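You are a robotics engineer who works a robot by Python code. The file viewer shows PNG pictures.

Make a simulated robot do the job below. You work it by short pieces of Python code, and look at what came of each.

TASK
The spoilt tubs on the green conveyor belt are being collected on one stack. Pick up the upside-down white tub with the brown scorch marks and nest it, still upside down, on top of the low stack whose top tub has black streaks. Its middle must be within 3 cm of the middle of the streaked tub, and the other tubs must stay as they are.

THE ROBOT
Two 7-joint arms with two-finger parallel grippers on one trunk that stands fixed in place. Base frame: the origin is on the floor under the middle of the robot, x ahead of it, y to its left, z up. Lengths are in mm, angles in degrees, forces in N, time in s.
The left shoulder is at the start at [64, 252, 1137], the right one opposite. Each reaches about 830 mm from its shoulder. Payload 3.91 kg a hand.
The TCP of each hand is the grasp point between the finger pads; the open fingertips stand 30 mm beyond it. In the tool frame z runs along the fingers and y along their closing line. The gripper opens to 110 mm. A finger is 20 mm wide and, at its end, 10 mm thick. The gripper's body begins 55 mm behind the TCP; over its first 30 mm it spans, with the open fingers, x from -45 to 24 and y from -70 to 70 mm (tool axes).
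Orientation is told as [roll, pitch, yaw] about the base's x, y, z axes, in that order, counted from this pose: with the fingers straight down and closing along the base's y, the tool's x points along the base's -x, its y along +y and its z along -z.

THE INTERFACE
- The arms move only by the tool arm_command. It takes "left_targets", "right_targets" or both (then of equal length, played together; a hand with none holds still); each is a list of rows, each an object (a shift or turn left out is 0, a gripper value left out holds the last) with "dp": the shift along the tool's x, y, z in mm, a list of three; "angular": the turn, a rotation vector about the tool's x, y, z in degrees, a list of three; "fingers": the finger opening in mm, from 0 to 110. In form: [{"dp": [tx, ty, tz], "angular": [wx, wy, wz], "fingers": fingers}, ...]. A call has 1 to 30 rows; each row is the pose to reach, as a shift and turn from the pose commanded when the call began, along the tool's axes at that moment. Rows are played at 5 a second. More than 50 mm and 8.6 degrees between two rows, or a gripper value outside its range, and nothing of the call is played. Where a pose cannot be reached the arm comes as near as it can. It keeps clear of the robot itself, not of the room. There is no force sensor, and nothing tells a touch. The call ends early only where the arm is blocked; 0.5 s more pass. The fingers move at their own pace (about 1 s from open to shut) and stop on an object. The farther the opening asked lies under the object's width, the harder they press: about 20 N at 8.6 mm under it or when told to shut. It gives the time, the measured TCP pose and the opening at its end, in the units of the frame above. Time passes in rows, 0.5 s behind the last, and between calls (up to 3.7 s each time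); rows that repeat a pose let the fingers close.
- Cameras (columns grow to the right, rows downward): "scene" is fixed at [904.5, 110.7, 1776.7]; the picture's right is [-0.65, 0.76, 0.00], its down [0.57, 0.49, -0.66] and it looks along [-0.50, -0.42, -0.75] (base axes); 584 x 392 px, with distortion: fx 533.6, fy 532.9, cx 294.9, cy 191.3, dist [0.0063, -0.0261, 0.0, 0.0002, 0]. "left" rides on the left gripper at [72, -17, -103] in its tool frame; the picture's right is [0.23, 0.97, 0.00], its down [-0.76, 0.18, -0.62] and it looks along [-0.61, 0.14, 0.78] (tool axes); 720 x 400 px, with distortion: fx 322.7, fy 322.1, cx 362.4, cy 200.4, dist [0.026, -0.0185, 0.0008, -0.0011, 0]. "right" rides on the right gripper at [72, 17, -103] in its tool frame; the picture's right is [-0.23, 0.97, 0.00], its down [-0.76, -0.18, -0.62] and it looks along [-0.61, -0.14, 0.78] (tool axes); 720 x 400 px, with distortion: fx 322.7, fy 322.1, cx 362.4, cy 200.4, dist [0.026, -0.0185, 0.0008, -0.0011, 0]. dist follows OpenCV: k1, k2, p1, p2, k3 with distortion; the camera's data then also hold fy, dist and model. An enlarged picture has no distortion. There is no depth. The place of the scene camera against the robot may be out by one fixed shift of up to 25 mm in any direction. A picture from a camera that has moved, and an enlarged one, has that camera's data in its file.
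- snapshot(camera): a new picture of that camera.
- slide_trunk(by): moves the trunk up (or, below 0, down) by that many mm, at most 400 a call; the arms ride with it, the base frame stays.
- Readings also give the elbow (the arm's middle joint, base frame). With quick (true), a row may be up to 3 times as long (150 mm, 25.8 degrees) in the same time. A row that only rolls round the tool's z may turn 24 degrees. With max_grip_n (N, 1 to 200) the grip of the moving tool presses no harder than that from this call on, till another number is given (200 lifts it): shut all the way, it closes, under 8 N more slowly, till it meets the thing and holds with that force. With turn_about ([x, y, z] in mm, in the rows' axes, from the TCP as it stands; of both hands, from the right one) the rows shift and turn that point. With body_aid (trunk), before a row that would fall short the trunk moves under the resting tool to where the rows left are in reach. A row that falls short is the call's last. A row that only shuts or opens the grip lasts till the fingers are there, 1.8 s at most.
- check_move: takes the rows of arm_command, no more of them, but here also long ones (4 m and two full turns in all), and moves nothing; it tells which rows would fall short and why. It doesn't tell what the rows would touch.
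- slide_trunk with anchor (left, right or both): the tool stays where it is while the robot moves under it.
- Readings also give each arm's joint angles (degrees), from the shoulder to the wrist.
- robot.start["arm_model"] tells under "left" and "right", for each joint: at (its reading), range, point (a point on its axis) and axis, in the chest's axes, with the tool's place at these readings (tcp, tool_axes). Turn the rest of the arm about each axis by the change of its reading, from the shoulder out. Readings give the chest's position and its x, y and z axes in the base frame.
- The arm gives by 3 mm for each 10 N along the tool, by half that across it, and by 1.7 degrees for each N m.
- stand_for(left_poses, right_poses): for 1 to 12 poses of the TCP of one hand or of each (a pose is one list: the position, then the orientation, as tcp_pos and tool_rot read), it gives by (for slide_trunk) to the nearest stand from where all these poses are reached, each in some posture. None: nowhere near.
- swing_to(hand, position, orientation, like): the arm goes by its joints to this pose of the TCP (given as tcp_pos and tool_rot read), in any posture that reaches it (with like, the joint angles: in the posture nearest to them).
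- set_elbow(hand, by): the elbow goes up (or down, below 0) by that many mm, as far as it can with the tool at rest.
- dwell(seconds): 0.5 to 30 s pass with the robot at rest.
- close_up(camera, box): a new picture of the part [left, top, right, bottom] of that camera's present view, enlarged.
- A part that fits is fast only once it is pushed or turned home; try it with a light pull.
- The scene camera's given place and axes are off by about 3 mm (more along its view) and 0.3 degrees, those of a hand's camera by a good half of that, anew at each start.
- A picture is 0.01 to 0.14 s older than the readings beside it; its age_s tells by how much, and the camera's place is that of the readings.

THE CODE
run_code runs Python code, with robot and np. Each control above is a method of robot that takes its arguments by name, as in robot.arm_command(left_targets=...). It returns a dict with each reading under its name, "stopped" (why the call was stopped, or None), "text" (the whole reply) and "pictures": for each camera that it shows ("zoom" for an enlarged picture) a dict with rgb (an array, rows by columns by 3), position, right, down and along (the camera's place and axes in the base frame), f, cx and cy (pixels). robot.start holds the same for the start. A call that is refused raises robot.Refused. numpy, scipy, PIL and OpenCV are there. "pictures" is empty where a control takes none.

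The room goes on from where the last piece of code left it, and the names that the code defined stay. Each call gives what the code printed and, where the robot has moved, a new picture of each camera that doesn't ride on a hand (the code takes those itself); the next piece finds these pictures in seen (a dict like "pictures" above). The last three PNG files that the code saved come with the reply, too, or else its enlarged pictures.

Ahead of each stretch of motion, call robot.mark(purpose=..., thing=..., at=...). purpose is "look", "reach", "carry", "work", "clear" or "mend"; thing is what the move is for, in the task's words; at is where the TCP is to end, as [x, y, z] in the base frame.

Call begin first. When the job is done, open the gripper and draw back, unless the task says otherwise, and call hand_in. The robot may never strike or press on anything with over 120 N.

Request:
begin()

```text
The code runs in /workdir/runs/start0.
time: 0.0
left_tcp_pos: [365.5, -16.2, 1310.2]
left_tool_rot: [0.0, 0.1, 0.0]
left_grip_width: 110.0
left_joint angles: [156.0, 4.9, -73.2, 75.4, 126.6, -115.2, 84.9]
left_elbow: [315.6, 251.9, 1354.6]
right_tcp_pos: [276.3, -332.1, 1265.4]
right_tool_rot: [0.0, 0.0, 0.0]
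right_grip_width: 109.8
right_joint angles: [32.9, 122.7, 40.0, 115.5, -37.3, 109.1, -134.4]
right_elbow: [63.5, -524.8, 1333.8]
trunk travel left (down, up): [-400.0, 114.0]
chest position: [45.5, -0.2, 1147.0]
chest axes: [[0.8926, 0.0002, -0.4508], [-0.0002, 1.0, 0.0], [0.4508, 0.0001, 0.8926]]
at 0 s; pictures: scene
```

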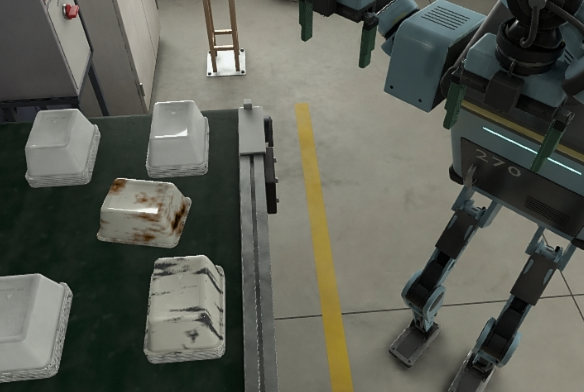

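```python
from PIL import Image
import json
def save(p,name,scale=1):
    im=Image.fromarray(p['rgb'])
    if scale!=1: im=im.resize((int(im.width*scale),int(im.height*scale)),Image.LANCZOS)
    im.save(name)
print(robot.start.keys())
print(robot.start['text'])
print(robot.start['arm_model'])
sc=robot.start['pictures']['scene']
print({k:v for k,v in sc.items() if k!='rgb'})
L0=robot.snapshot(camera='left')['pictures']['left']
R0=robot.snapshot(camera='right')['pictures']['right']
Z0=robot.close_up(camera='scene',box=[70,160,260,380])['pictures']['zoom']
print({k:v for k,v in L0.items() if k!='rgb'})
print({k:v for k,v in Z0.items() if k!='rgb'},Z0['rgb'].shape)
save(L0,'L0.png',1.5);save(R0,'R0.png',1.5);save(Z0,'Z0.png')
```

```text
dict_keys(['stopped', 'text', 'time', 'left_tcp_pos', 'left_tool_rot', 'left_grip_width', 'left_joint angles', 'left_elbow', 'right_tcp_pos', 'right_tool_rot', 'right_grip_width', 'right_joint angles', 'right_elbow', 'trunk travel left (down, up)', 'chest position', 'chest axes', 'pictures', 'arm_model'])
time: 0.0
left_tcp_pos: [365.5, -16.2, 1310.2]
left_tool_rot: [0.0, 0.1, 0.0]
left_grip_width: 110.0
left_joint angles: [156.0, 4.9, -73.2, 75.4, 126.6, -115.2, 84.9]
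left_elbow: [315.6, 251.9, 1354.6]
right_tcp_pos: [276.3, -332.1, 1265.4]
right_tool_rot: [0.0, 0.0, 0.0]
right_grip_width: 109.8
right_joint angles: [32.9, 122.7, 40.0, 115.5, -37.3, 109.1, -134.4]
right_elbow: [63.5, -524.8, 1333.8]
trunk travel left (down, up): [-400.0, 114.0]
chest position: [45.5, -0.2, 1147.0]
chest axes: [[0.8926, 0.0002, -0.4508], [-0.0002, 1.0, 0.0], [0.4508, 0.0001, 0.8926]]
{'left': {'at': [155.97, 4.87, -73.21, 75.38, 126.56, -115.18, 84.92], 'range': [[-66.0, 170.0], [-23.0, 147.0], [-147.0, 147.0], [2.0, 144.0], [-164.0, 164.0], [-115.0, 115.0], [-172.0, 172.0]], 'point': [[20.0, 182.0, 0.0], [20.0, 252.0, 0.0], [60.5, 260.5, 90.9], [148.1, 251.6, 308.6], [149.8, 172.7, 374.4], [124.6, -15.6, 461.2], [149.4, -15.6, 412.1]], 'axis': [[0.0, -1.0, 0.0], [-0.9133, 0.0, 0.4073], [-0.4058, -0.0849, -0.91], [0.8844, -0.2878, -0.3675], [0.1208, 0.9016, -0.4153], [-0.889, -0.0879, -0.4494], [-0.4512, -0.0004, 0.8924]], 'slides': [False, False, False, False, False, False, False], 'tcp': [210.3, -15.6, 291.6], 'tool_axes': [[-0.8924, 0.0005, -0.4512], [0.0003, 1.0, 0.0006], [0.4512, 0.0004, -0.8924]]}, 'right': {'at': [32.88, 122.73, 40.0, 115.48, -37.32, 109.09, -134.35], 'range': [[-66.0, 170.0], [-23.0, 147.0], [-147.0, 147.0], [2.0, 144.0], [-164.0, 164.0], [-115.0, 115.0], [-172.0, 172.0]], 'point': [[20.0, -182.0, 0.0], [20.0, -252.0, 0.0], [-9.3, -336.0, 45.3], [-67.2, -521.5, 177.2], [-27.2, -473.4, 258.7], [65.2, -332.3, 382.0], [90.0, -332.3, 332.9]], 'axis': [[0.0, -1.0, 0.0], [-0.8398, 0.0, -0.5429], [-0.2936, -0.8412, 0.4541], [-0.8896, 0.4142, 0.1923], [0.4421, 0.6756, 0.5901], [-0.6381, 0.6992, -0.3225], [0.4512, 0.0001, -0.8924]], 'slides': [False, False, False, False, False, False, False], 'tcp': [150.9, -332.3, 212.4], 'tool_axes': [[-0.8924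, 0.0002, -0.4512], [0.0001, 1.0, 0.0001], [0.4512, 0.0001, -0.8924]]}}
{'position': array([ 904.5,  110.7, 1776.7]), 'right': array([-0.6458,  0.7635,  0.    ]), 'down': array([ 0.575 ,  0.4864, -0.6578]), 'along': array([-0.5022, -0.4248, -0.7532]), 'f': 533.6, 'cx': 294.9, 'cy': 191.3, 'fy': 532.9, 'dist': array([ 0.0063, -0.0261,  0.    ,  0.0002,  0.    ]), 'model': 'radial', 'age_s': 0.119}
{'position': array([ 292.8,  -32.9, 1414.9]), 'right': array([-2.271e-01,  9.739e-01, -2.000e-04]), 'down': array([0.7618, 0.1778, 0.6229]), 'along': array([ 0.6067,  0.1413, -0.7823]), 'f': 322.7, 'cx': 362.4, 'cy': 200.4, 'fy': 322.1, 'dist': array([ 0.026 , -0.0185,  0.0008, -0.0011,  0.    ]), 'model': 'radial', 'age_s': 0.03}
{'position': array([ 904.5,  110.7, 1776.7]), 'right': array([-0.6458,  0.7635,  0.    ]), 'down': array([ 0.575 ,  0.4864, -0.6578]), 'along': array([-0.5022, -0.4248, -0.7532]), 'f': 947.6, 'cx': 522.8, 'cy': 55.7, 'age_s': 0.119} (391, 584, 3)
at 0 s; pictures: L0.png, R0.png, Z0.png
```

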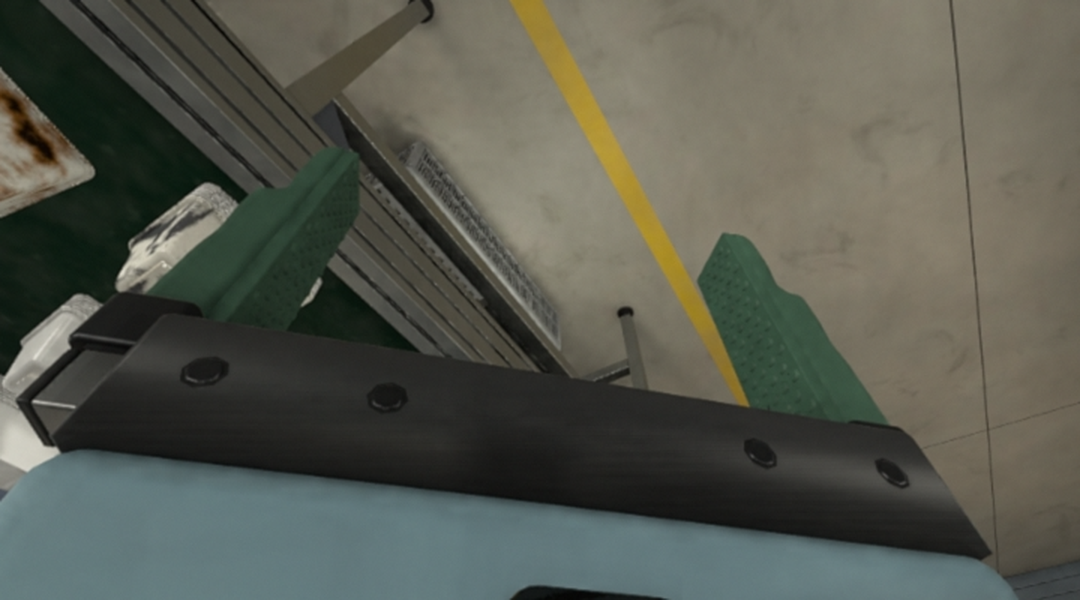

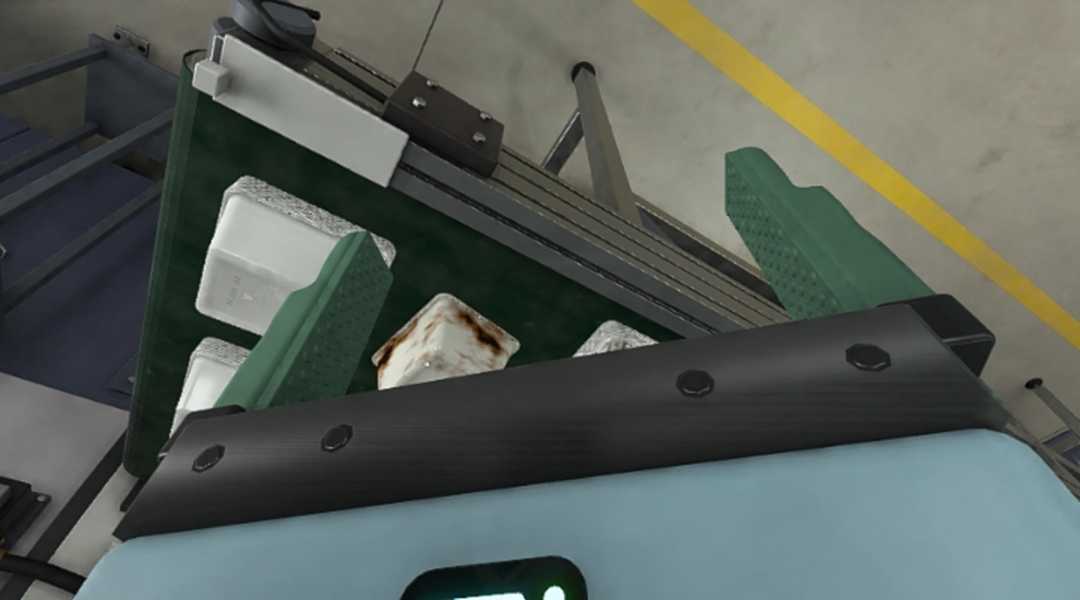

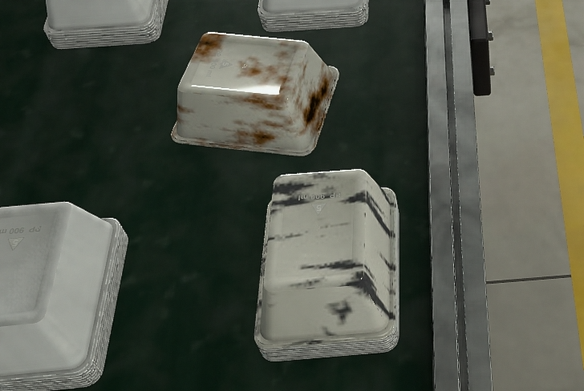

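```python
Z1=robot.close_up(camera='scene',box=[85,170,200,255])['pictures']['zoom']
Z2=robot.close_up(camera='scene',box=[125,250,245,370])['pictures']['zoom']
Z3=robot.close_up(camera='right',box=[225,175,465,275])['pictures']['zoom']
for n,z in [('Z1',Z1),('Z2',Z2),('Z3',Z3)]:
    print({k:v for k,v in z.items() if k!='rgb'},z['rgb'].shape)
    save(z,n+'.png',2)
```

```text
{'position': array([ 904.5,  110.7, 1776.7]), 'right': array([-0.6458,  0.7635,  0.    ]), 'down': array([ 0.575 ,  0.4864, -0.6578]), 'along': array([-0.5022, -0.4248, -0.7532]), 'f': 2454.7, 'cx': 992.8, 'cy': 98.2, 'age_s': 0.119} (391, 584, 3)
{'position': array([ 904.5,  110.7, 1776.7]), 'right': array([-0.6458,  0.7635,  0.    ]), 'down': array([ 0.575 ,  0.4864, -0.6578]), 'along': array([-0.5022, -0.4248, -0.7532]), 'f': 1737.9, 'cx': 649.9, 'cy': -191.5, 'age_s': 0.119} (391, 584, 3)
{'position': array([ 203.2, -315.7, 1370.3]), 'right': array([2.281e-01, 9.737e-01, 1.000e-04]), 'down': array([ 0.7614, -0.1784,  0.6233]), 'along': array([ 0.6068, -0.142 , -0.782 ]), 'f': 971.6, 'cx': 411.4, 'cy': 125.2, 'age_s': 0.043} (399, 720, 3)
at 0 s; pictures: Z1.png, Z2.png, Z3.png
```

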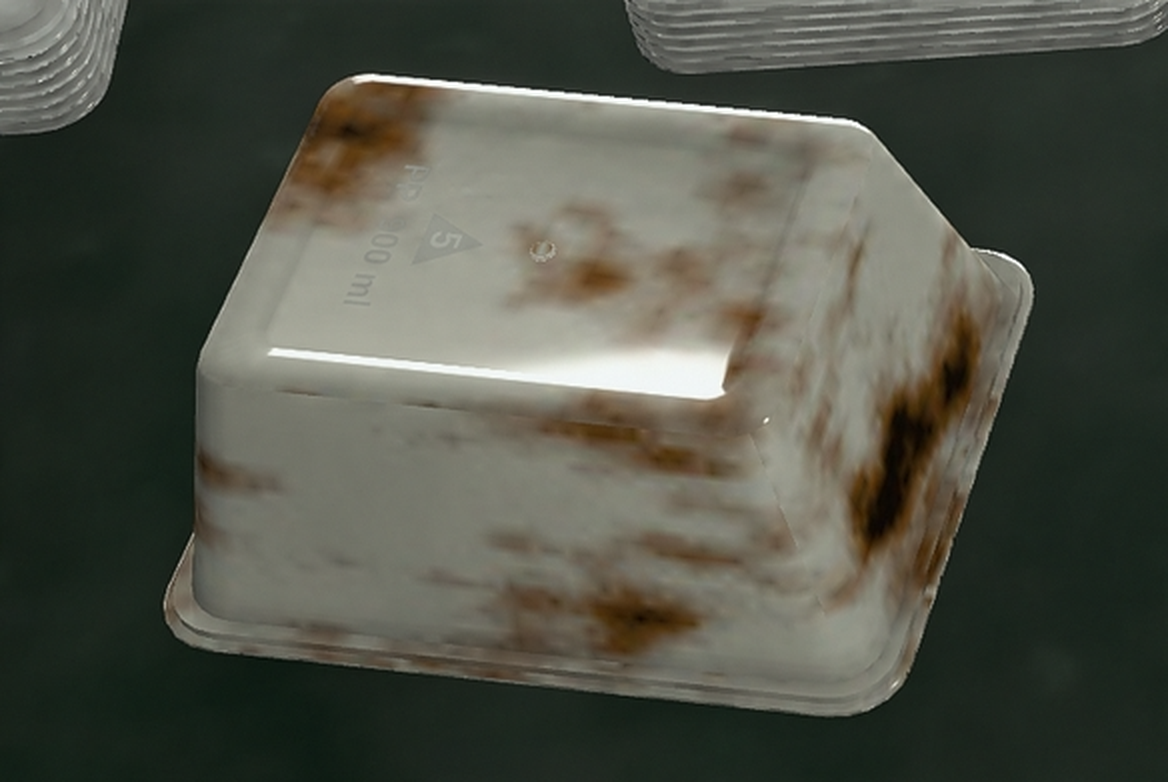

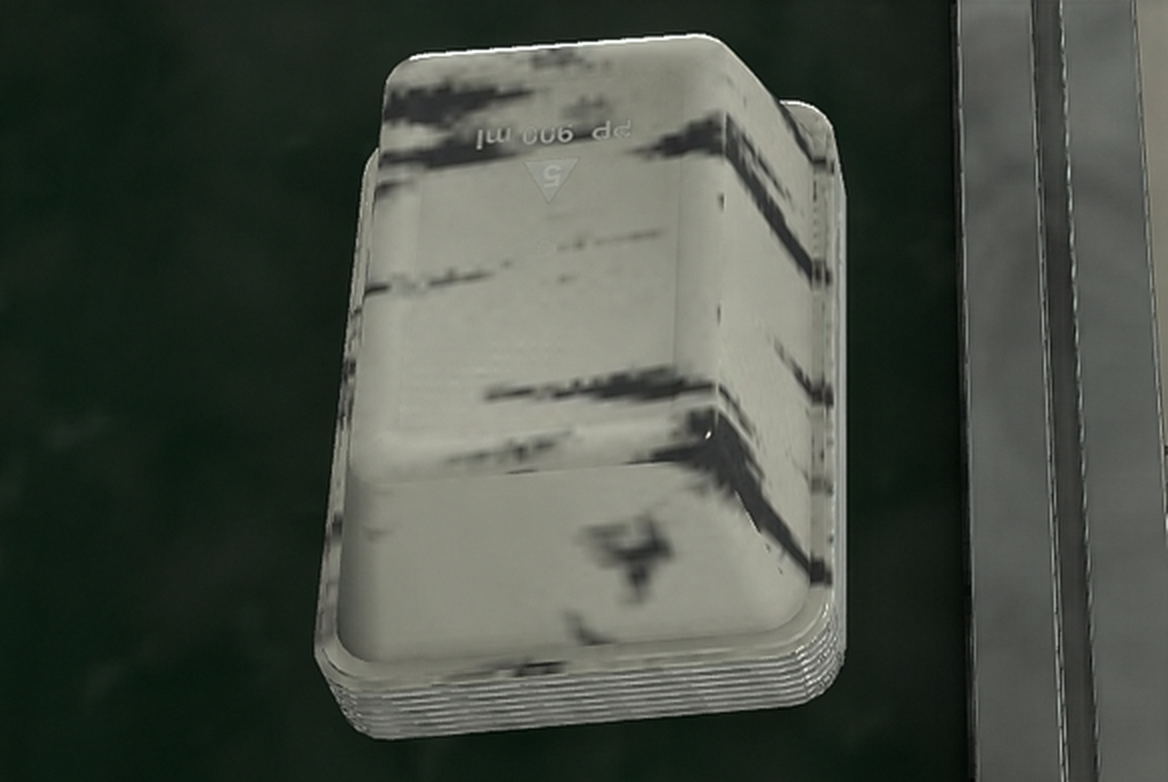

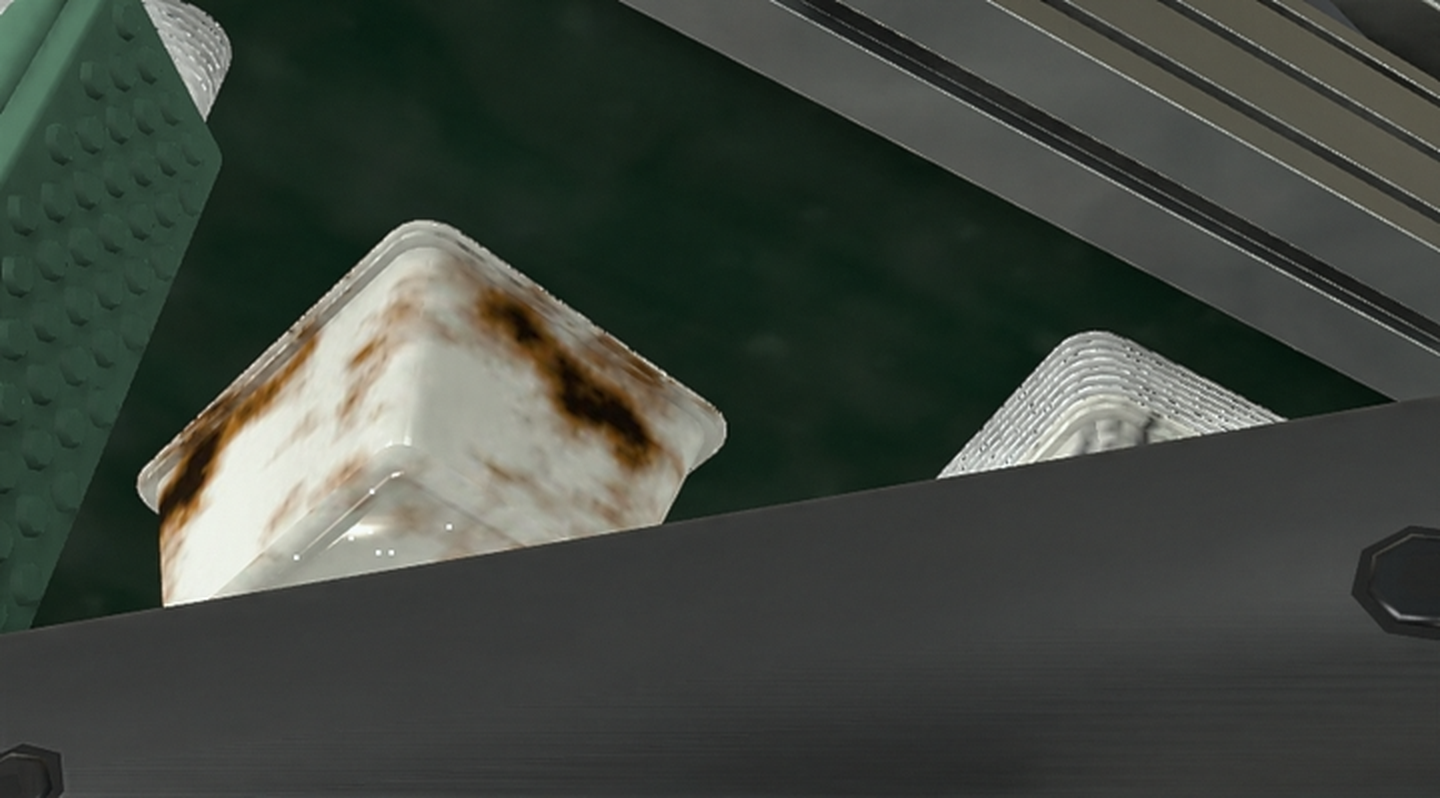

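```python
Z4=robot.close_up(camera='left',box=[0,30,260,230])['pictures']['zoom']
Z5=robot.close_up(camera='scene',box=[280,0,400,80])['pictures']['zoom']
Z6=robot.close_up(camera='scene',box=[420,60,584,185])['pictures']['zoom']
for n,z in [('Z4',Z4),('Z5',Z5),('Z6',Z6)]:
    print({k:v for k,v in z.items() if k!='rgb'},z['rgb'].shape)
    save(z,n+'.png',2)
```

```text
{'position': array([ 292.8,  -32.9, 1414.9]), 'right': array([-2.271e-01,  9.739e-01, -2.000e-04]), 'down': array([0.7618, 0.1778, 0.6229]), 'along': array([ 0.6067,  0.1413, -0.7823]), 'f': 639.7, 'cx': 729.0, 'cy': 339.9, 'age_s': 0.03} (399, 720, 3)
{'position': array([ 904.5,  110.7, 1776.7]), 'right': array([-0.6458,  0.7635,  0.    ]), 'down': array([ 0.575 ,  0.4864, -0.6578]), 'along': array([-0.5022, -0.4248, -0.7532]), 'f': 2598.0, 'cx': 72.4, 'cy': 933.0, 'age_s': 0.119} (391, 584, 3)
{'position': array([ 904.5,  110.7, 1776.7]), 'right': array([-0.6458,  0.7635,  0.    ]), 'down': array([ 0.575 ,  0.4864, -0.6578]), 'along': array([-0.5022, -0.4248, -0.7532]), 'f': 1666.7, 'cx': -355.2, 'cy': 411.0, 'age_s': 0.119} (391, 584, 3)
at 0 s; pictures: Z4.png, Z5.png, Z6.png
```

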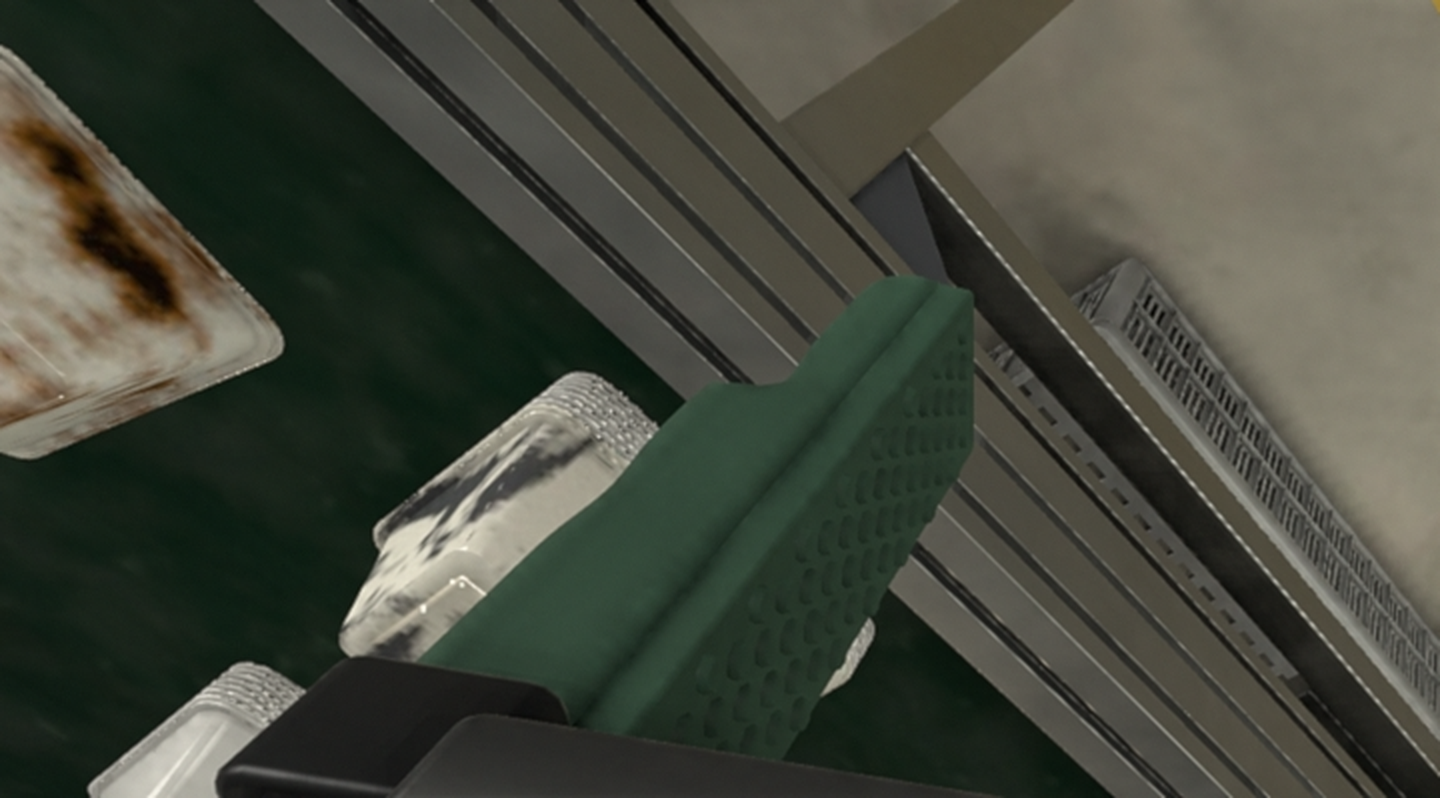

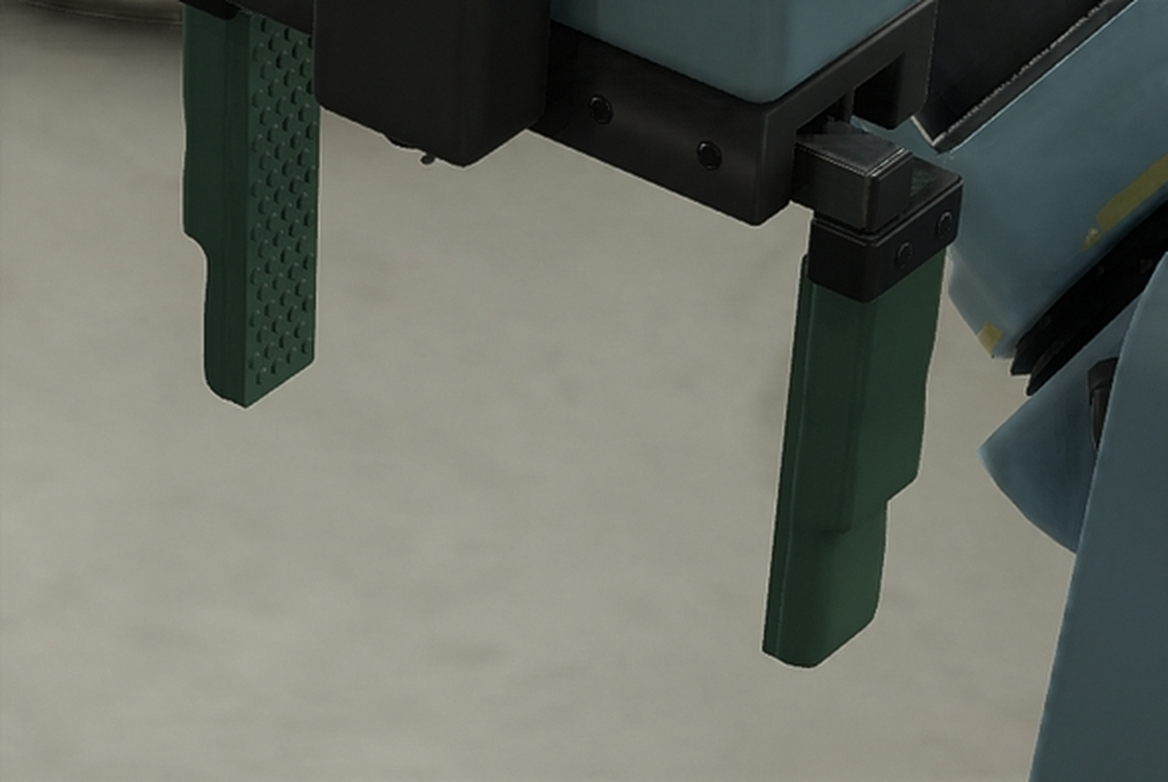

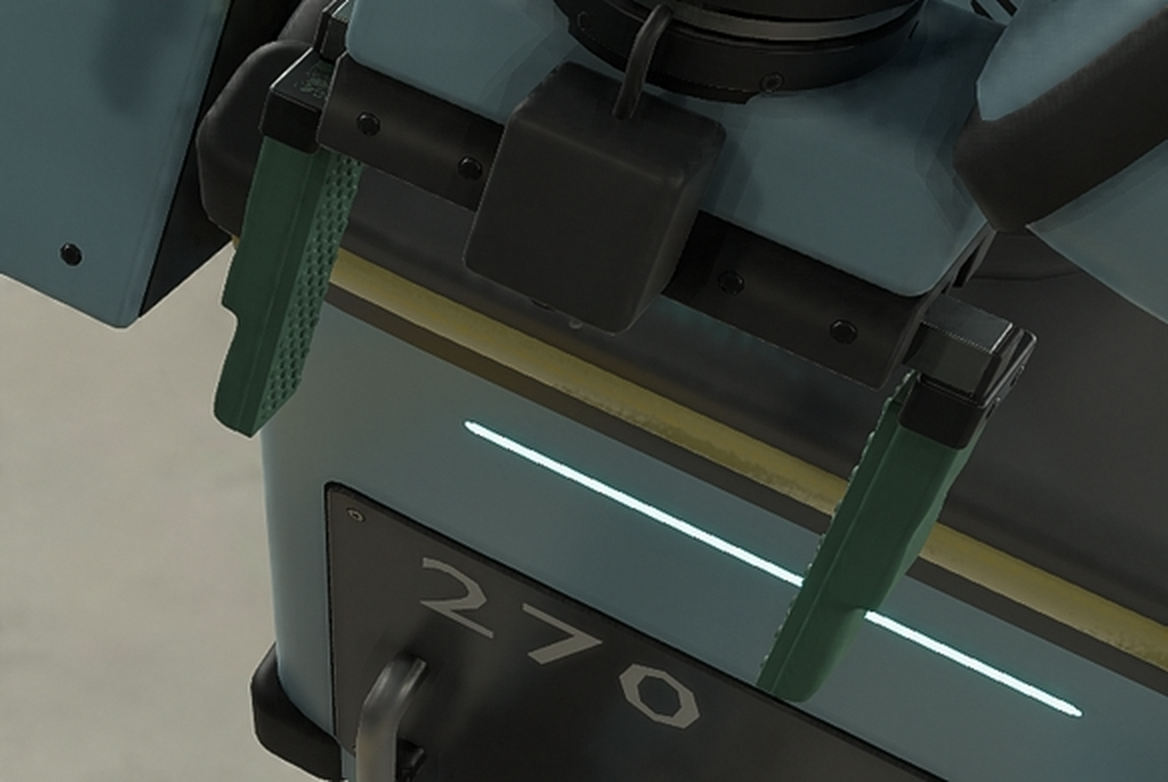

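```python
from scipy.optimize import least_squares
from scipy.spatial.transform import Rotation as Rot
def proj(c,P,s=1,shift=np.zeros(3)):
    P=np.atleast_2d(P)-(c['position']+shift)
    x=P@c['right'];y=P@c['down'];z=P@c['along']
    x=x/z;y=y/z
    if 'dist' in c:
        k1,k2,p1,p2,k3=c['dist'];r2=x*x+y*y;k=1+k1*r2+k2*r2*r2
        x,y=x*k+2*p1*x*y+p2*(r2+2*x*x),y*k+p1*(r2+2*y*y)+2*p2*x*y
    return (np.c_[c['f']*x+c['cx'],c.get('fy',c['f'])*y+c['cy']]+0.5)*s-0.5
def ray(c,uv,s=1):
    u,v=(np.array(uv,float)+0.5)/s-0.5
    x=(u-c['cx'])/c['f'];y=(v-c['cy'])/c.get('fy',c['f'])
    if 'dist' in c:
        import cv2
        x,y=cv2.undistortPoints(np.array([[[x,y]]]),np.eye(3),c['dist'])[0,0]
    d=c['along']+x*c['right']+y*c['down'];return d/np.linalg.norm(d)
def onz(c,uv,z,s=1,shift=np.zeros(3)):
    d=ray(c,uv,s);o=c['position']+shift
    return o+d*(z-o[2])/d[2]
def tri(obs):
    A=np.zeros((3,3));b=np.zeros(3)
    for o,d in obs:
        M=np.eye(3)-np.outer(d,d);A+=M;b+=M@o
    P=np.linalg.solve(A,b)
    return P,[np.linalg.norm(np.cross(P-o,d)) for o,d in obs]
cal=[(Z5,(246,407),[286.3,-387,1235.4]),(Z5,(314,361),[266.3,-387,1235.4]),(Z5,(764,652),[286.3,-277.2,1235.4]),
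(Z6,(251,436),[375.5,-71.2,1280.2]),(Z6,(296,394),[355.5,-71.2,1280.2]),(Z6,(759,686),[375.5,38.8,1280.2])]
def res(sh): return np.concatenate([(proj(c,P,2,sh)[0]-uv) for c,uv,P in cal])
print(res(np.zeros(3)).round(1))
r=least_squares(res,np.zeros(3));SH=r.x;print(SH,r.fun.round(1))
# rim corners
for name,obs in [('A',[(Z1,(1025,262)),(Z3,(420,222))]),('B',[(Z1,(885,703)),(Z3,(726,428)),(Z4,(283,345))]),
   ('S',[(Z3,(1098,332)),(Z4,(582,373))]),('topA',[(Z1,(865,128)),(Z3,(400,450))])]:
    print(name,tri([(c['position']+(SH if c['position'][2]>1700 else 0),ray(c,uv,2)) for c,uv in obs]))
```

```text
[  6.8 109.7   9.1 106.6 -12.1 107.7 -18.2  79.4 -17.   72.9 -42.7  74.1]
[ -3.55290674  -1.00910048 -24.67402687] [ 0.6  0.5  4.5 -2.5 -6.7 -1.5  2.7  4.6  5.  -2.3 -4.9  1.8]
A (array([ 505.17011588, -502.6616971 ,  933.0112418 ]), [np.float64(1.6397460427279806), np.float64(1.6397460427277364)])
B (array([ 604.0057867 , -438.30375927,  933.5719666 ]), [np.float64(3.2635643062938393), np.float64(2.11333401301646), np.float64(2.105164298189108)])
S (array([ 587.72420298, -322.80141538,  938.55999932]), [np.float64(1.1144912412433963), np.float64(1.1144912412432275)])
topA (array([ 532.45754101, -507.59515802,  996.7357228 ]), [np.float64(1.6462977500526441), np.float64(1.6462977500525238)])
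at 0 s; pictures: none, as the robot has not moved
```

```python
for nm,c,pts,z in [('rim',Z1,[(200,650),(500,680),(840,715),(905,680),(965,500),(1031,295),(990,250),(165,600),(190,540)],932),
  ('top',Z1,[(360,74),(600,97),(850,120),(325,95),(200,355),(230,385),(750,432),(543,250)],998),
  ('stack base',Z2,[(390,738),(600,722),(800,706),(845,655),(845,200)],932),
  ('stack top',Z2,[(410,57),(700,34),(385,85),(350,460),(400,482),(690,462),(716,400),(726,100),(545,248)],1025)]:
    print(nm)
    for uv in pts: print(uv,onz(c,uv,z,2,SH).round(1))
import cv2
from scipy import ndimage as ndi
def mask_of(c,seed,th):
    g=c['rgb'].astype(float)
    m=(g[...,0]>th)
    m=ndi.binary_fill_holes(ndi.binary_closing(m,iterations=2))
    l,n=ndi.label(m);return l==l[seed[1],seed[0]]
m1=mask_of(Z1,(280,150),60);m2=mask_of(Z2,(280,150),60)
Image.fromarray((np.hstack([m1,m2])*255).astype(np.uint8)).save('m.png')
```

```text
rim
(200, 650) [ 685.2 -552.9  932. ]
(500, 680) [ 650.2 -499.9  932. ]
(840, 715) [ 611.1 -440.3  932. ]
(905, 680) [ 596.8 -436.8  932. ]
(965, 500) [ 557.6 -462.2  932. ]
(1031, 295) [ 510.3 -493.4  932. ]
(990, 250) [ 507.3 -509.9  932. ]
(165, 600) [ 682.1 -569.   932. ]
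(190, 540) [ 669.3 -577.9  932. ]
top
(360, 74) [ 591.2 -596.4  998. ]
(600, 97) [ 563.  -553.1  998. ]
(850, 120) [ 533.8 -508.5  998. ]
(325, 95) [ 599.5 -597.1  998. ]
(200, 355) [ 658.8 -559.2  998. ]
(230, 385) [ 659.6 -548.3  998. ]
(750, 432) [ 601.1 -460.8  998. ]
(543, 250) [ 597.3 -528.9  998. ]
stack base
(390, 738) [ 775.5 -287.9  932. ]
(600, 722) [ 739.6 -251.7  932. ]
(800, 706) [ 705.  -217.2  932. ]
(845, 655) [ 688.5 -218.2  932. ]
(845, 200) [ 595.9 -311.3  932. ]
stack top
(410, 57) [ 671.4 -376.1 1025. ]
(700, 34) [ 619.8 -325.8 1025. ]
(385, 85) [ 680.9 -374.4 1025. ]
(350, 460) [ 752.6 -301.1 1025. ]
(400, 482) [ 748.8 -288.1 1025. ]
(690, 462) [ 702.6 -241.2 1025. ]
(716, 400) [ 687.8 -248.2 1025. ]
(726, 100) [ 629.2 -306.5 1025. ]
(545, 248) [ 686.3 -309.  1025. ]
at 0 s; pictures: m.png
```

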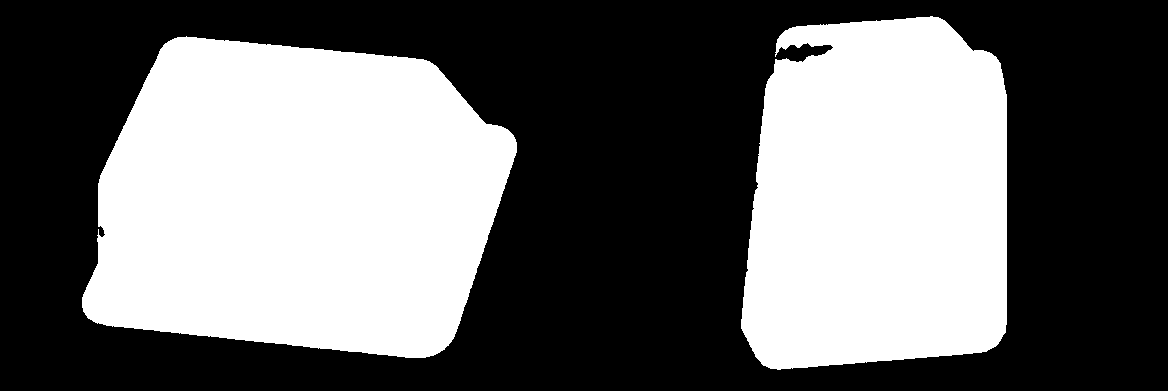

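```python
from scipy.spatial import ConvexHull
def rr(a,b,r,n=8):
    P=[]
    for k,(sx,sy) in enumerate([(1,1),(-1,1),(-1,-1),(1,-1)]):
        t=np.linspace(k*np.pi/2,(k+1)*np.pi/2,n)
        P.append(np.c_[sx*(a-r)+r*np.cos(t),sy*(b-r)+r*np.sin(t)])
    return np.vstack(P)
def ring(a,b,r,z): 
    p=rr(a,b,r);return np.c_[p,np.full(len(p),z)]
def parts(sh,stack=0):
    a1,b1,r1,a2,b2,r2,a3,b3,r3,H=sh
    rim=np.vstack([ring(a1,b1,r1,-stack),ring(a1,b1,r1,2.5)])
    body=np.vstack([ring(a2,b2,r2,3),ring(a3,b3,r3,H-4),ring(a3-1.4,b3-1.4,r3-1.4,H-1.2),ring(a3-4,b3-4,max(r3-4,.5),H)])
    return rim,body
def place(P,pose):
    x,y,z,yaw=pose[:4]
    R=Rot.from_euler('z',yaw,degrees=True)
    if len(pose)>4: R=R*Rot.from_euler('xy',pose[4:6],degrees=True)
    return R.apply(P)+[x,y,z]
def sdf(poly,pts):
    h=ConvexHull(poly);return (pts@h.equations[:,:2].T+h.equations[:,2]).max(1)
def sil(c,pts,sh,pose,stack=0,s=1,shift=np.zeros(3)):
    return np.min([sdf(proj(c,place(P,pose),s,shift),pts) for P in parts(sh,stack)],0)
def cont(m,step=6):
    cs,_=cv2.findContours(m.astype(np.uint8),cv2.RETR_EXTERNAL,cv2.CHAIN_APPROX_NONE)
    return max(cs,key=len)[::step,0].astype(float)
c1=cont(m1);c2=cont(m2)
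p3=np.array([(420,220),(380,243),(300,318),(220,396),(150,462),(137,485),(150,510),(161,550),(163,600),(460,233),(550,295),(650,364),(715,408),(727,428),(712,455),(690,474),(665,518)],float)
p3s=np.array([(1098,331),(1060,345),(1000,410),(942,473),(1130,340),(1200,376),(1280,417)],float)
p4=np.array([(10,52),(100,142),(200,245),(270,318),(284,345),(265,363),(180,397),(100,430),(30,459)],float)
p4s=np.array([(582,372),(550,386),(480,440),(400,504),(374,532),(378,555),(340,636),(620,392),(655,422),(874,628),(855,672)],float)
def f(x):
    sh=x[:10];pa=x[10:14];pb=np.r_[x[14:16],x[12]+x[17],x[16]];st=x[17];s=SH+x[18:21]
    return np.r_[sil(Z1,c1,sh,pa,0,1,s)*0.4,sil(Z2,c2,sh,pb,st,1,s)*.55,
       sil(Z3,p3,sh,pa,0,2)*.3,sil(Z3,p3s,sh,pb,st,2)*.3,sil(Z4,p4,sh,pa,0,2)*.4,sil(Z4,p4s,sh,pb,st,2)*.4,x[18:21]/2,
       (proj(Z1,place(np.array([[0,0,sh[9]-1.5]]),pa),2,s)[0]-[543,250])*.2]
x0=np.r_[80,60,14,72,52,12,58,42,8,68, 597,-528,931,123, 686,-309,45,27,0,0,0]
r=least_squares(f,x0,loss='soft_l1');X=r.x
np.set_printoptions(suppress=True,linewidth=150)
print(X.round(1),np.abs(r.fun).mean());print(r.fun[-50:].round(1))
from PIL import ImageDraw
def overlay(c,items,name,s=2,shift=np.zeros(3)):
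    im=Image.fromarray(c['rgb']);im=im.resize((im.width*s,im.height*s),Image.LANCZOS);d=ImageDraw.Draw(im)
    for sh,pose,st in items:
        for P in parts(sh,st):
            for k in range(0,len(P),32):
                q=proj(c,place(P[k:k+32],pose),s,shift);d.line([tuple(v) for v in np.vstack([q,q[:1]])],fill=(255,0,255),width=1)
    im.save(name)
SHP=X[:10];PA=X[10:14];PB=np.r_[X[14:16],X[12]+X[17],X[16]];ST=X[17];SH2=SH+X[18:21]
overlay(Z1,[(SHP,PA,0)],'o1.png',2,SH2);overlay(Z2,[(SHP,PB,ST)],'o2.png',2,SH2);overlay(Z3,[(SHP,PA,0),(SHP,PB,ST)],'o3.png')
```

```text
[  79.    62.3   13.5   74.    56.9   12.1   59.4   41.5    6.2   68.1  596.4 -535.5  932.1  122.9  686.  -313.5   45.2   26.4    1.4   -2.4    3.3] 0.631426109010154
[ 0.   0.5 -0.   0.3  0.   0.2 -0.1 -0.2  0.1  0.3  0.1 -0.  -0.3 -0.   0.4 -0.5 -0.   0.5  0.3  0.3  0.2  0.2  0.3 -0.1 -0.5 -0.3 -0.1 -0.3 -0.7
  0.6  1.   0.2 -0.2  0.1 -0.6 -0.2  0.4  0.5  0.1  0.8  0.  -0.3  0.   0.4  2.4  0.7 -1.2  1.6 -0.2 -1.6]
at 0 s; pictures: o1.png, o2.png, o3.png
```

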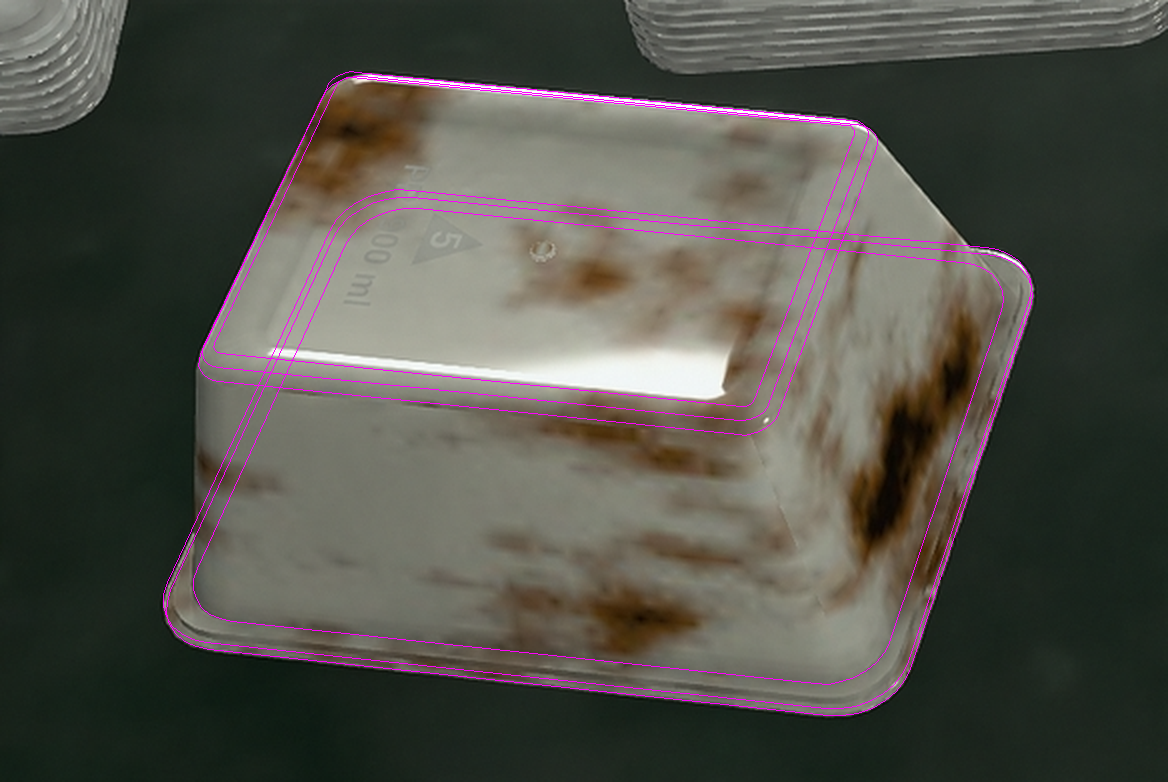

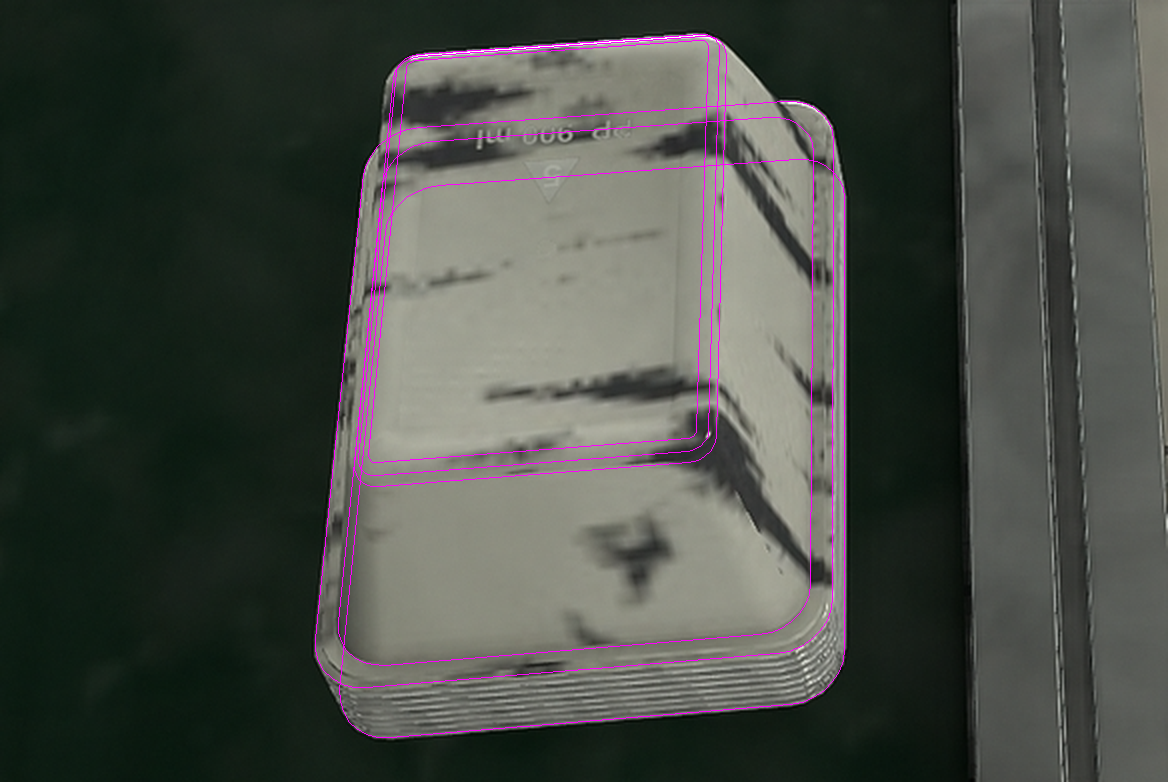

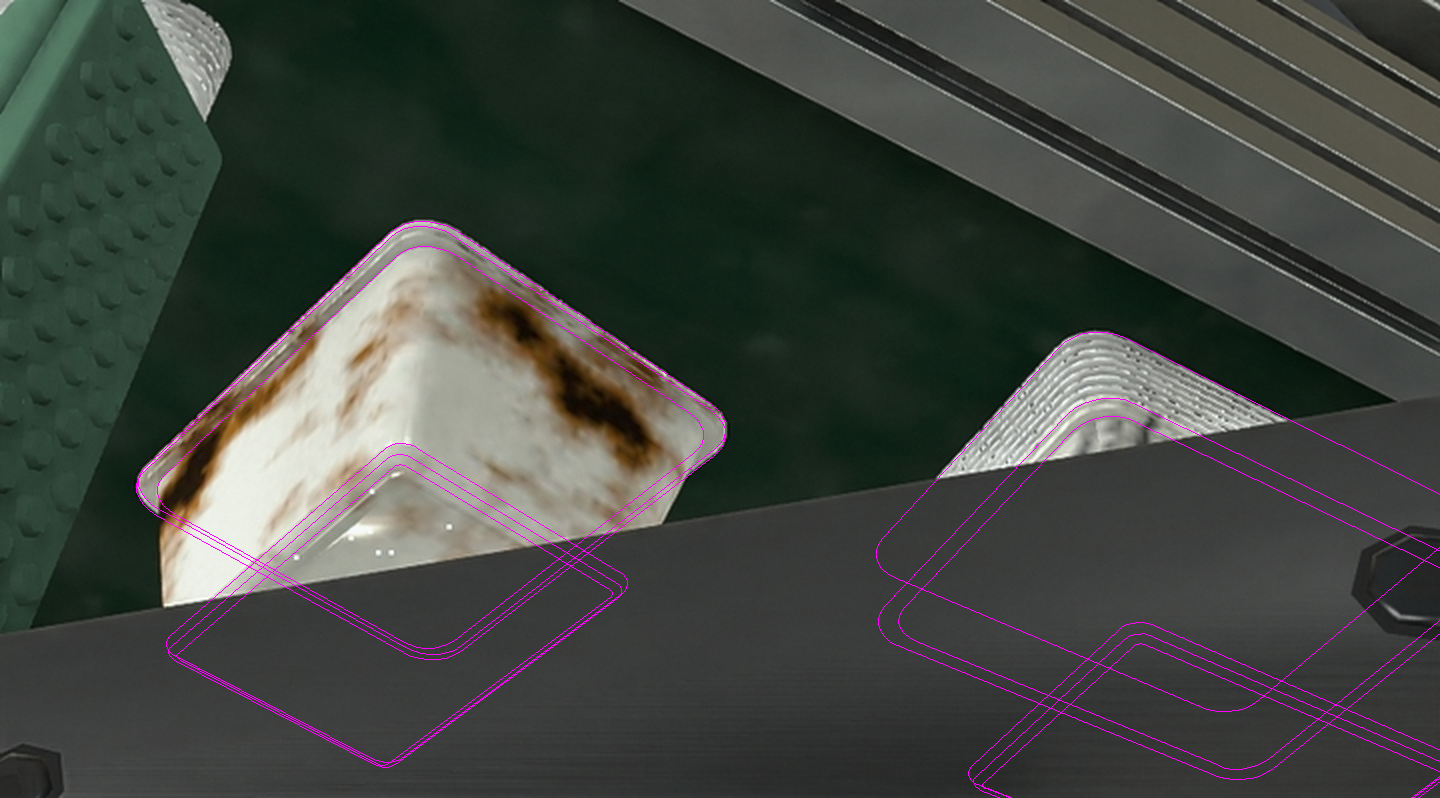

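```python
R0m=np.diag([-1.,1,-1])
def RM(rpy): return Rot.from_euler('xyz',rpy,degrees=True).as_matrix()@R0m
cur_p=np.array(robot.start['right_tcp_pos'],float);cur_R=RM(robot.start['right_tool_rot'])
def rows_of(poses,p0=None,Rc=None):
    p0=cur_p if p0 is None else p0;Rc=cur_R if Rc is None else Rc
    rows=[]
    for q in poses:
        p,yaw=q[0],q[1]
        row={'dp':(Rc.T@(np.array(p)-p0)).tolist(),'angular':Rot.from_matrix(Rc.T@RM([0,0,yaw])).as_rotvec(degrees=True).tolist()}
        if len(q)>2 and q[2] is not None: row['fingers']=float(q[2])
        rows.append(row)
    return rows
for yb in [45.2,-134.8]:
    ya=-57.1
    poses=[([440,-435,1220],ya/2),([596,-535,1100],ya),([596,-535,1000],ya),([596,-535,1110],ya),([640,-425,1125],(ya+yb)/2),([686,-313,1120],yb),([686,-313,1030],yb),([686,-313,1150],yb)]
    r=robot.check_move(right_targets=rows_of(poses));print(yb,r['text'])
for uv in [(176,117),(52,128),(8,305)]: print(onz(sc,uv,1025,1,SH2))
Z7=robot.close_up(camera='scene',box=[140,335,240,370])['pictures']['zoom'];save(Z7,'Z7.png',2)
```

```text
45.2 right hand would fall short: row 6, 7, 8 (row 6: joint 2, 7 at its end (1 is at the shoulder); short by 120.0 mm and 51.0 degrees; no clear posture reaches the last pose from here; it does with the tool turned by [-21.0, -21.0, 0.0] degrees about the base axes; with body_aid the robot looks for a place from which the rows are in reach)
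-134.8 right hand would fall short: row 5, 6, 7, 8 (row 5: joint 2 at its end (1 is at the shoulder); short by 6.0 mm and 2.0 degrees; no clear posture reaches the last pose from here; it does with the tool turned by [21.0, -21.0, 0.0] degrees about the base axes; with body_aid the robot looks for a place from which the rows are in reach)
[ 418.33337536 -624.34934565 1025.        ]
[ 603.29355998 -790.84984825 1025.        ]
[ 876.4402616  -490.82016943 1025.        ]
at 0 s; pictures: scene, Z7.png
```

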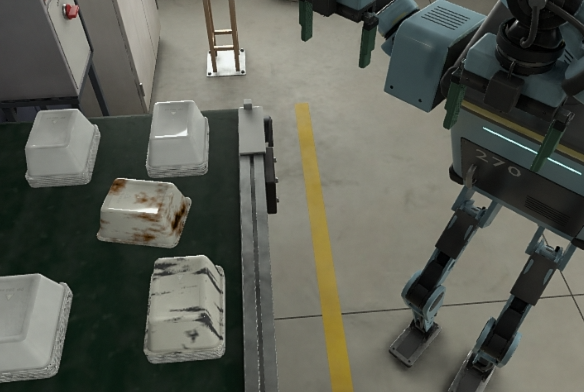

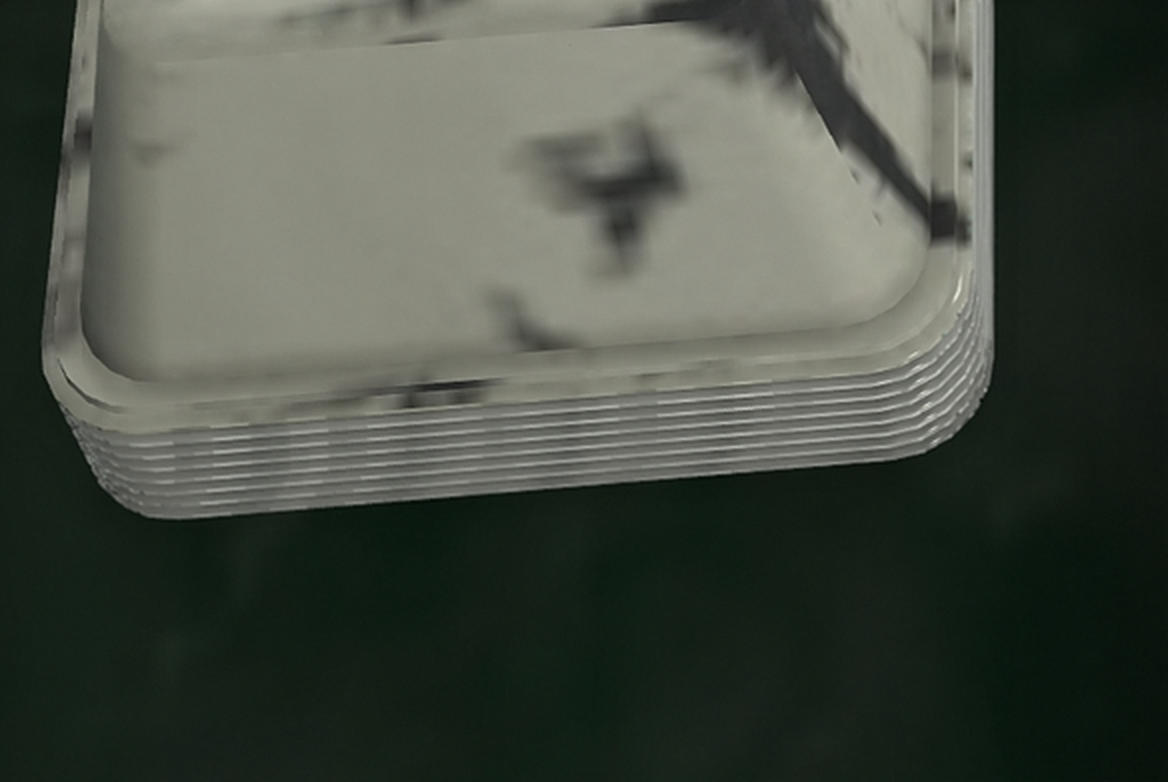

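```python
for ya,yb in [(-57.1,45.2),(-57.1,-134.8),(122.9,45.2)]:
  for top in [1100,1115,1130]:
    ps=[[596,-535,1000,0,0,ya],[596,-535,top,0,0,ya],[686,-313,top,0,0,yb],[686,-313,1030,0,0,yb]]
    try:
        r=robot.stand_for(right_poses=ps);print(ya,yb,top,r['text'])
    except Exception as e: print(e)
for hand in ['left']:
    ps=[[596,-535,1000,0,0,-57.1],[686,-313,1110,0,0,-134.8],[686,-313,1030,0,0,-134.8]]
    print(robot.stand_for(left_poses=ps)['text'])
AM=robot.start['arm_model']['right']
def fk(q,am=AM,cp=np.array(robot.start['chest position']),ca=np.array(robot.start['chest axes'])):
    R=np.eye(3);t=np.zeros(3);pts=[]
    for i in range(7):
        a=np.array(am['axis'][i]);p=np.array(am['point'][i])
        pts.append(R@p+t)
        Ri=Rot.from_rotvec(a/np.linalg.norm(a)*np.radians(q[i]-am['at'][i])).as_matrix()
        t=t+R@(p-Ri@p);R=R@Ri
    C=ca.T
    return C@(R@np.array(am['tcp'])+t)+cp, C@R@np.array(am['tool_axes']).T, np.array(pts)@C.T+cp
p,R,pts=fk(AM['at']);print(p,R.round(2),pts.round(0))
print(np.linalg.norm(pts[3]-pts[1]),np.linalg.norm(pts[5]-pts[3]))
for q4 in [2,10,20,30,40]:
    q=list(AM['at']);q[3]=q4;pts=fk(q)[2];print(q4,np.linalg.norm(pts[5]-pts[1]))
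```

```text
-57.1 45.2 1100 by: None
-57.1 45.2 1115 by: None
-57.1 45.2 1130 by: None
-57.1 -134.8 1100 by: None
-57.1 -134.8 1115 by: None
-57.1 -134.8 1130 by: None
122.9 45.2 1100 by: None
122.9 45.2 1115 by: None
122.9 45.2 1130 by: None
by: None
[ 276.00972 -332.44858 1268.56252] [[-1. -0.  0.]
 [-0.  1.  0.]
 [-0.  0. -1.]] [[  63. -182. 1138.]
 [  63. -252. 1138.]
 [  58. -336. 1192.]
 [  66. -522. 1335.]
 [ 138. -474. 1390.]
 [ 276. -332. 1459.]
 [ 276. -332. 1404.]]
334.11414680026996 308.6561677100472
2 640.9061363396615
10 642.7561558436643
20 640.6723684299984
30 633.7204686744255
40 621.9536898225859
at 0 s; pictures: scene
```

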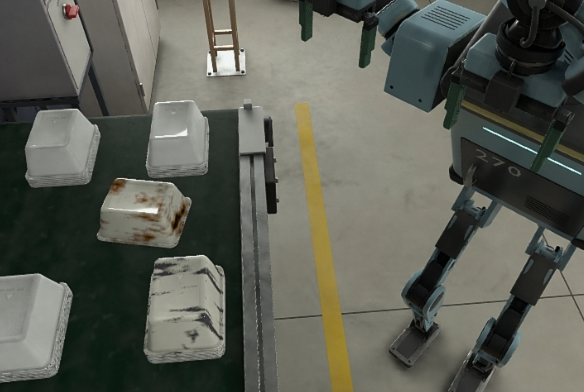

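```python
for z in [1030,1070,1100,1120]:
    out=[]
    for x in [640,660,675,686,700,720]:
        r=robot.stand_for(right_poses=[[x,-313,z,0,0,45.2]]);out.append((x,r['text']))
    print(z,out)
lo=np.array(AM['range'])[:,0];hi=np.array(AM['range'])[:,1]
def ik(p,R,q0,w=0.01):
    def f(q):
        pp,RR,_=fk(q)
        return np.r_[pp-(np.array(p)+[0,0,3]),Rot.from_matrix(R.T@RR).as_rotvec(degrees=True)*3,(q-q0)*w]
    r=least_squares(f,np.clip(q0,lo+1.1,hi-1.1),bounds=(lo+1,hi-1))
    return r.x,np.linalg.norm(r.fun[:6])
def RT(yaw,tilt=0): return RM([0,-tilt,yaw])
rng=np.random.default_rng(0)
for nm,p,R in [('A',[596,-535,1000],RT(-57.1)),('B45',[686,-313,1030],RT(45.2)),('B-135',[686,-313,1030],RT(-134.8))]:
    print(nm)
    for k in range(10):
        q,e=ik(p,R,rng.uniform(lo,hi),0.001)
        if e<1: print(q.round(0),fk(q)[2][3].round(0))
```

```text
1030 [(640, 'by: 0.0'), (660, 'by: 0.0'), (675, 'by: None'), (686, 'by: None'), (700, 'by: None'), (720, 'by: None')]
1070 [(640, 'by: 0.0'), (660, 'by: None'), (675, 'by: None'), (686, 'by: None'), (700, 'by: None'), (720, 'by: None')]
1100 [(640, 'by: 0.0'), (660, 'by: None'), (675, 'by: None'), (686, 'by: None'), (700, 'by: None'), (720, 'by: None')]
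1120 [(640, 'by: 0.0'), (660, 'by: None'), (675, 'by: None'), (686, 'by: None'), (700, 'by: None'), (720, 'by: None')]
A
[ 142.   12.  135.   50. -142.  -74.   14.] [ 364. -340. 1253.]
[124.   4.  93.  50. -97. -92.   3.] [ 391. -305. 1177.]
[ -46.  130.   65.   50.  -74.   88. -126.] [ 291. -491. 1194.]
[ 108.   49.  -56.   50. -113.  107. -127.] [ 301. -486. 1117.]
[ 122.   52.  -88.   50.  -91.   96. -125.] [ 292. -495. 1159.]
[ 105.   10.   50.   50.  128.  112. -171.] [ 384. -334. 1093.]
B45
[ 129.   21. -106.   32.  -74.   93.  146.] [ 380. -342. 1197.]
[114.  -6.  48.  32. 128. 109. 116.] [ 397. -239. 1143.]
[ 113.   16.  -43.   32.   48. -109.  -38.] [ 389. -327. 1140.]
[ 137.   15. -146.   32.  -37.   84.  139.] [ 378. -319. 1230.]
[116.  -8.  58.  32. 118. 106. 114.] [ 397. -233. 1151.]
B-135
[137.  -3. 146.  32.  33.  84. -60.] [ 384. -250. 1232.]
[126. -10.  96.  32. -99. -95. 112.] [ 392. -224. 1189.]
[133.  -8. 121.  32.  57.  89. -65.] [ 388. -233. 1214.]
[ 110.   12.  -25.   32. -152.  113.  -43.] [ 392. -311. 1129.]
at 0 s; pictures: scene
```

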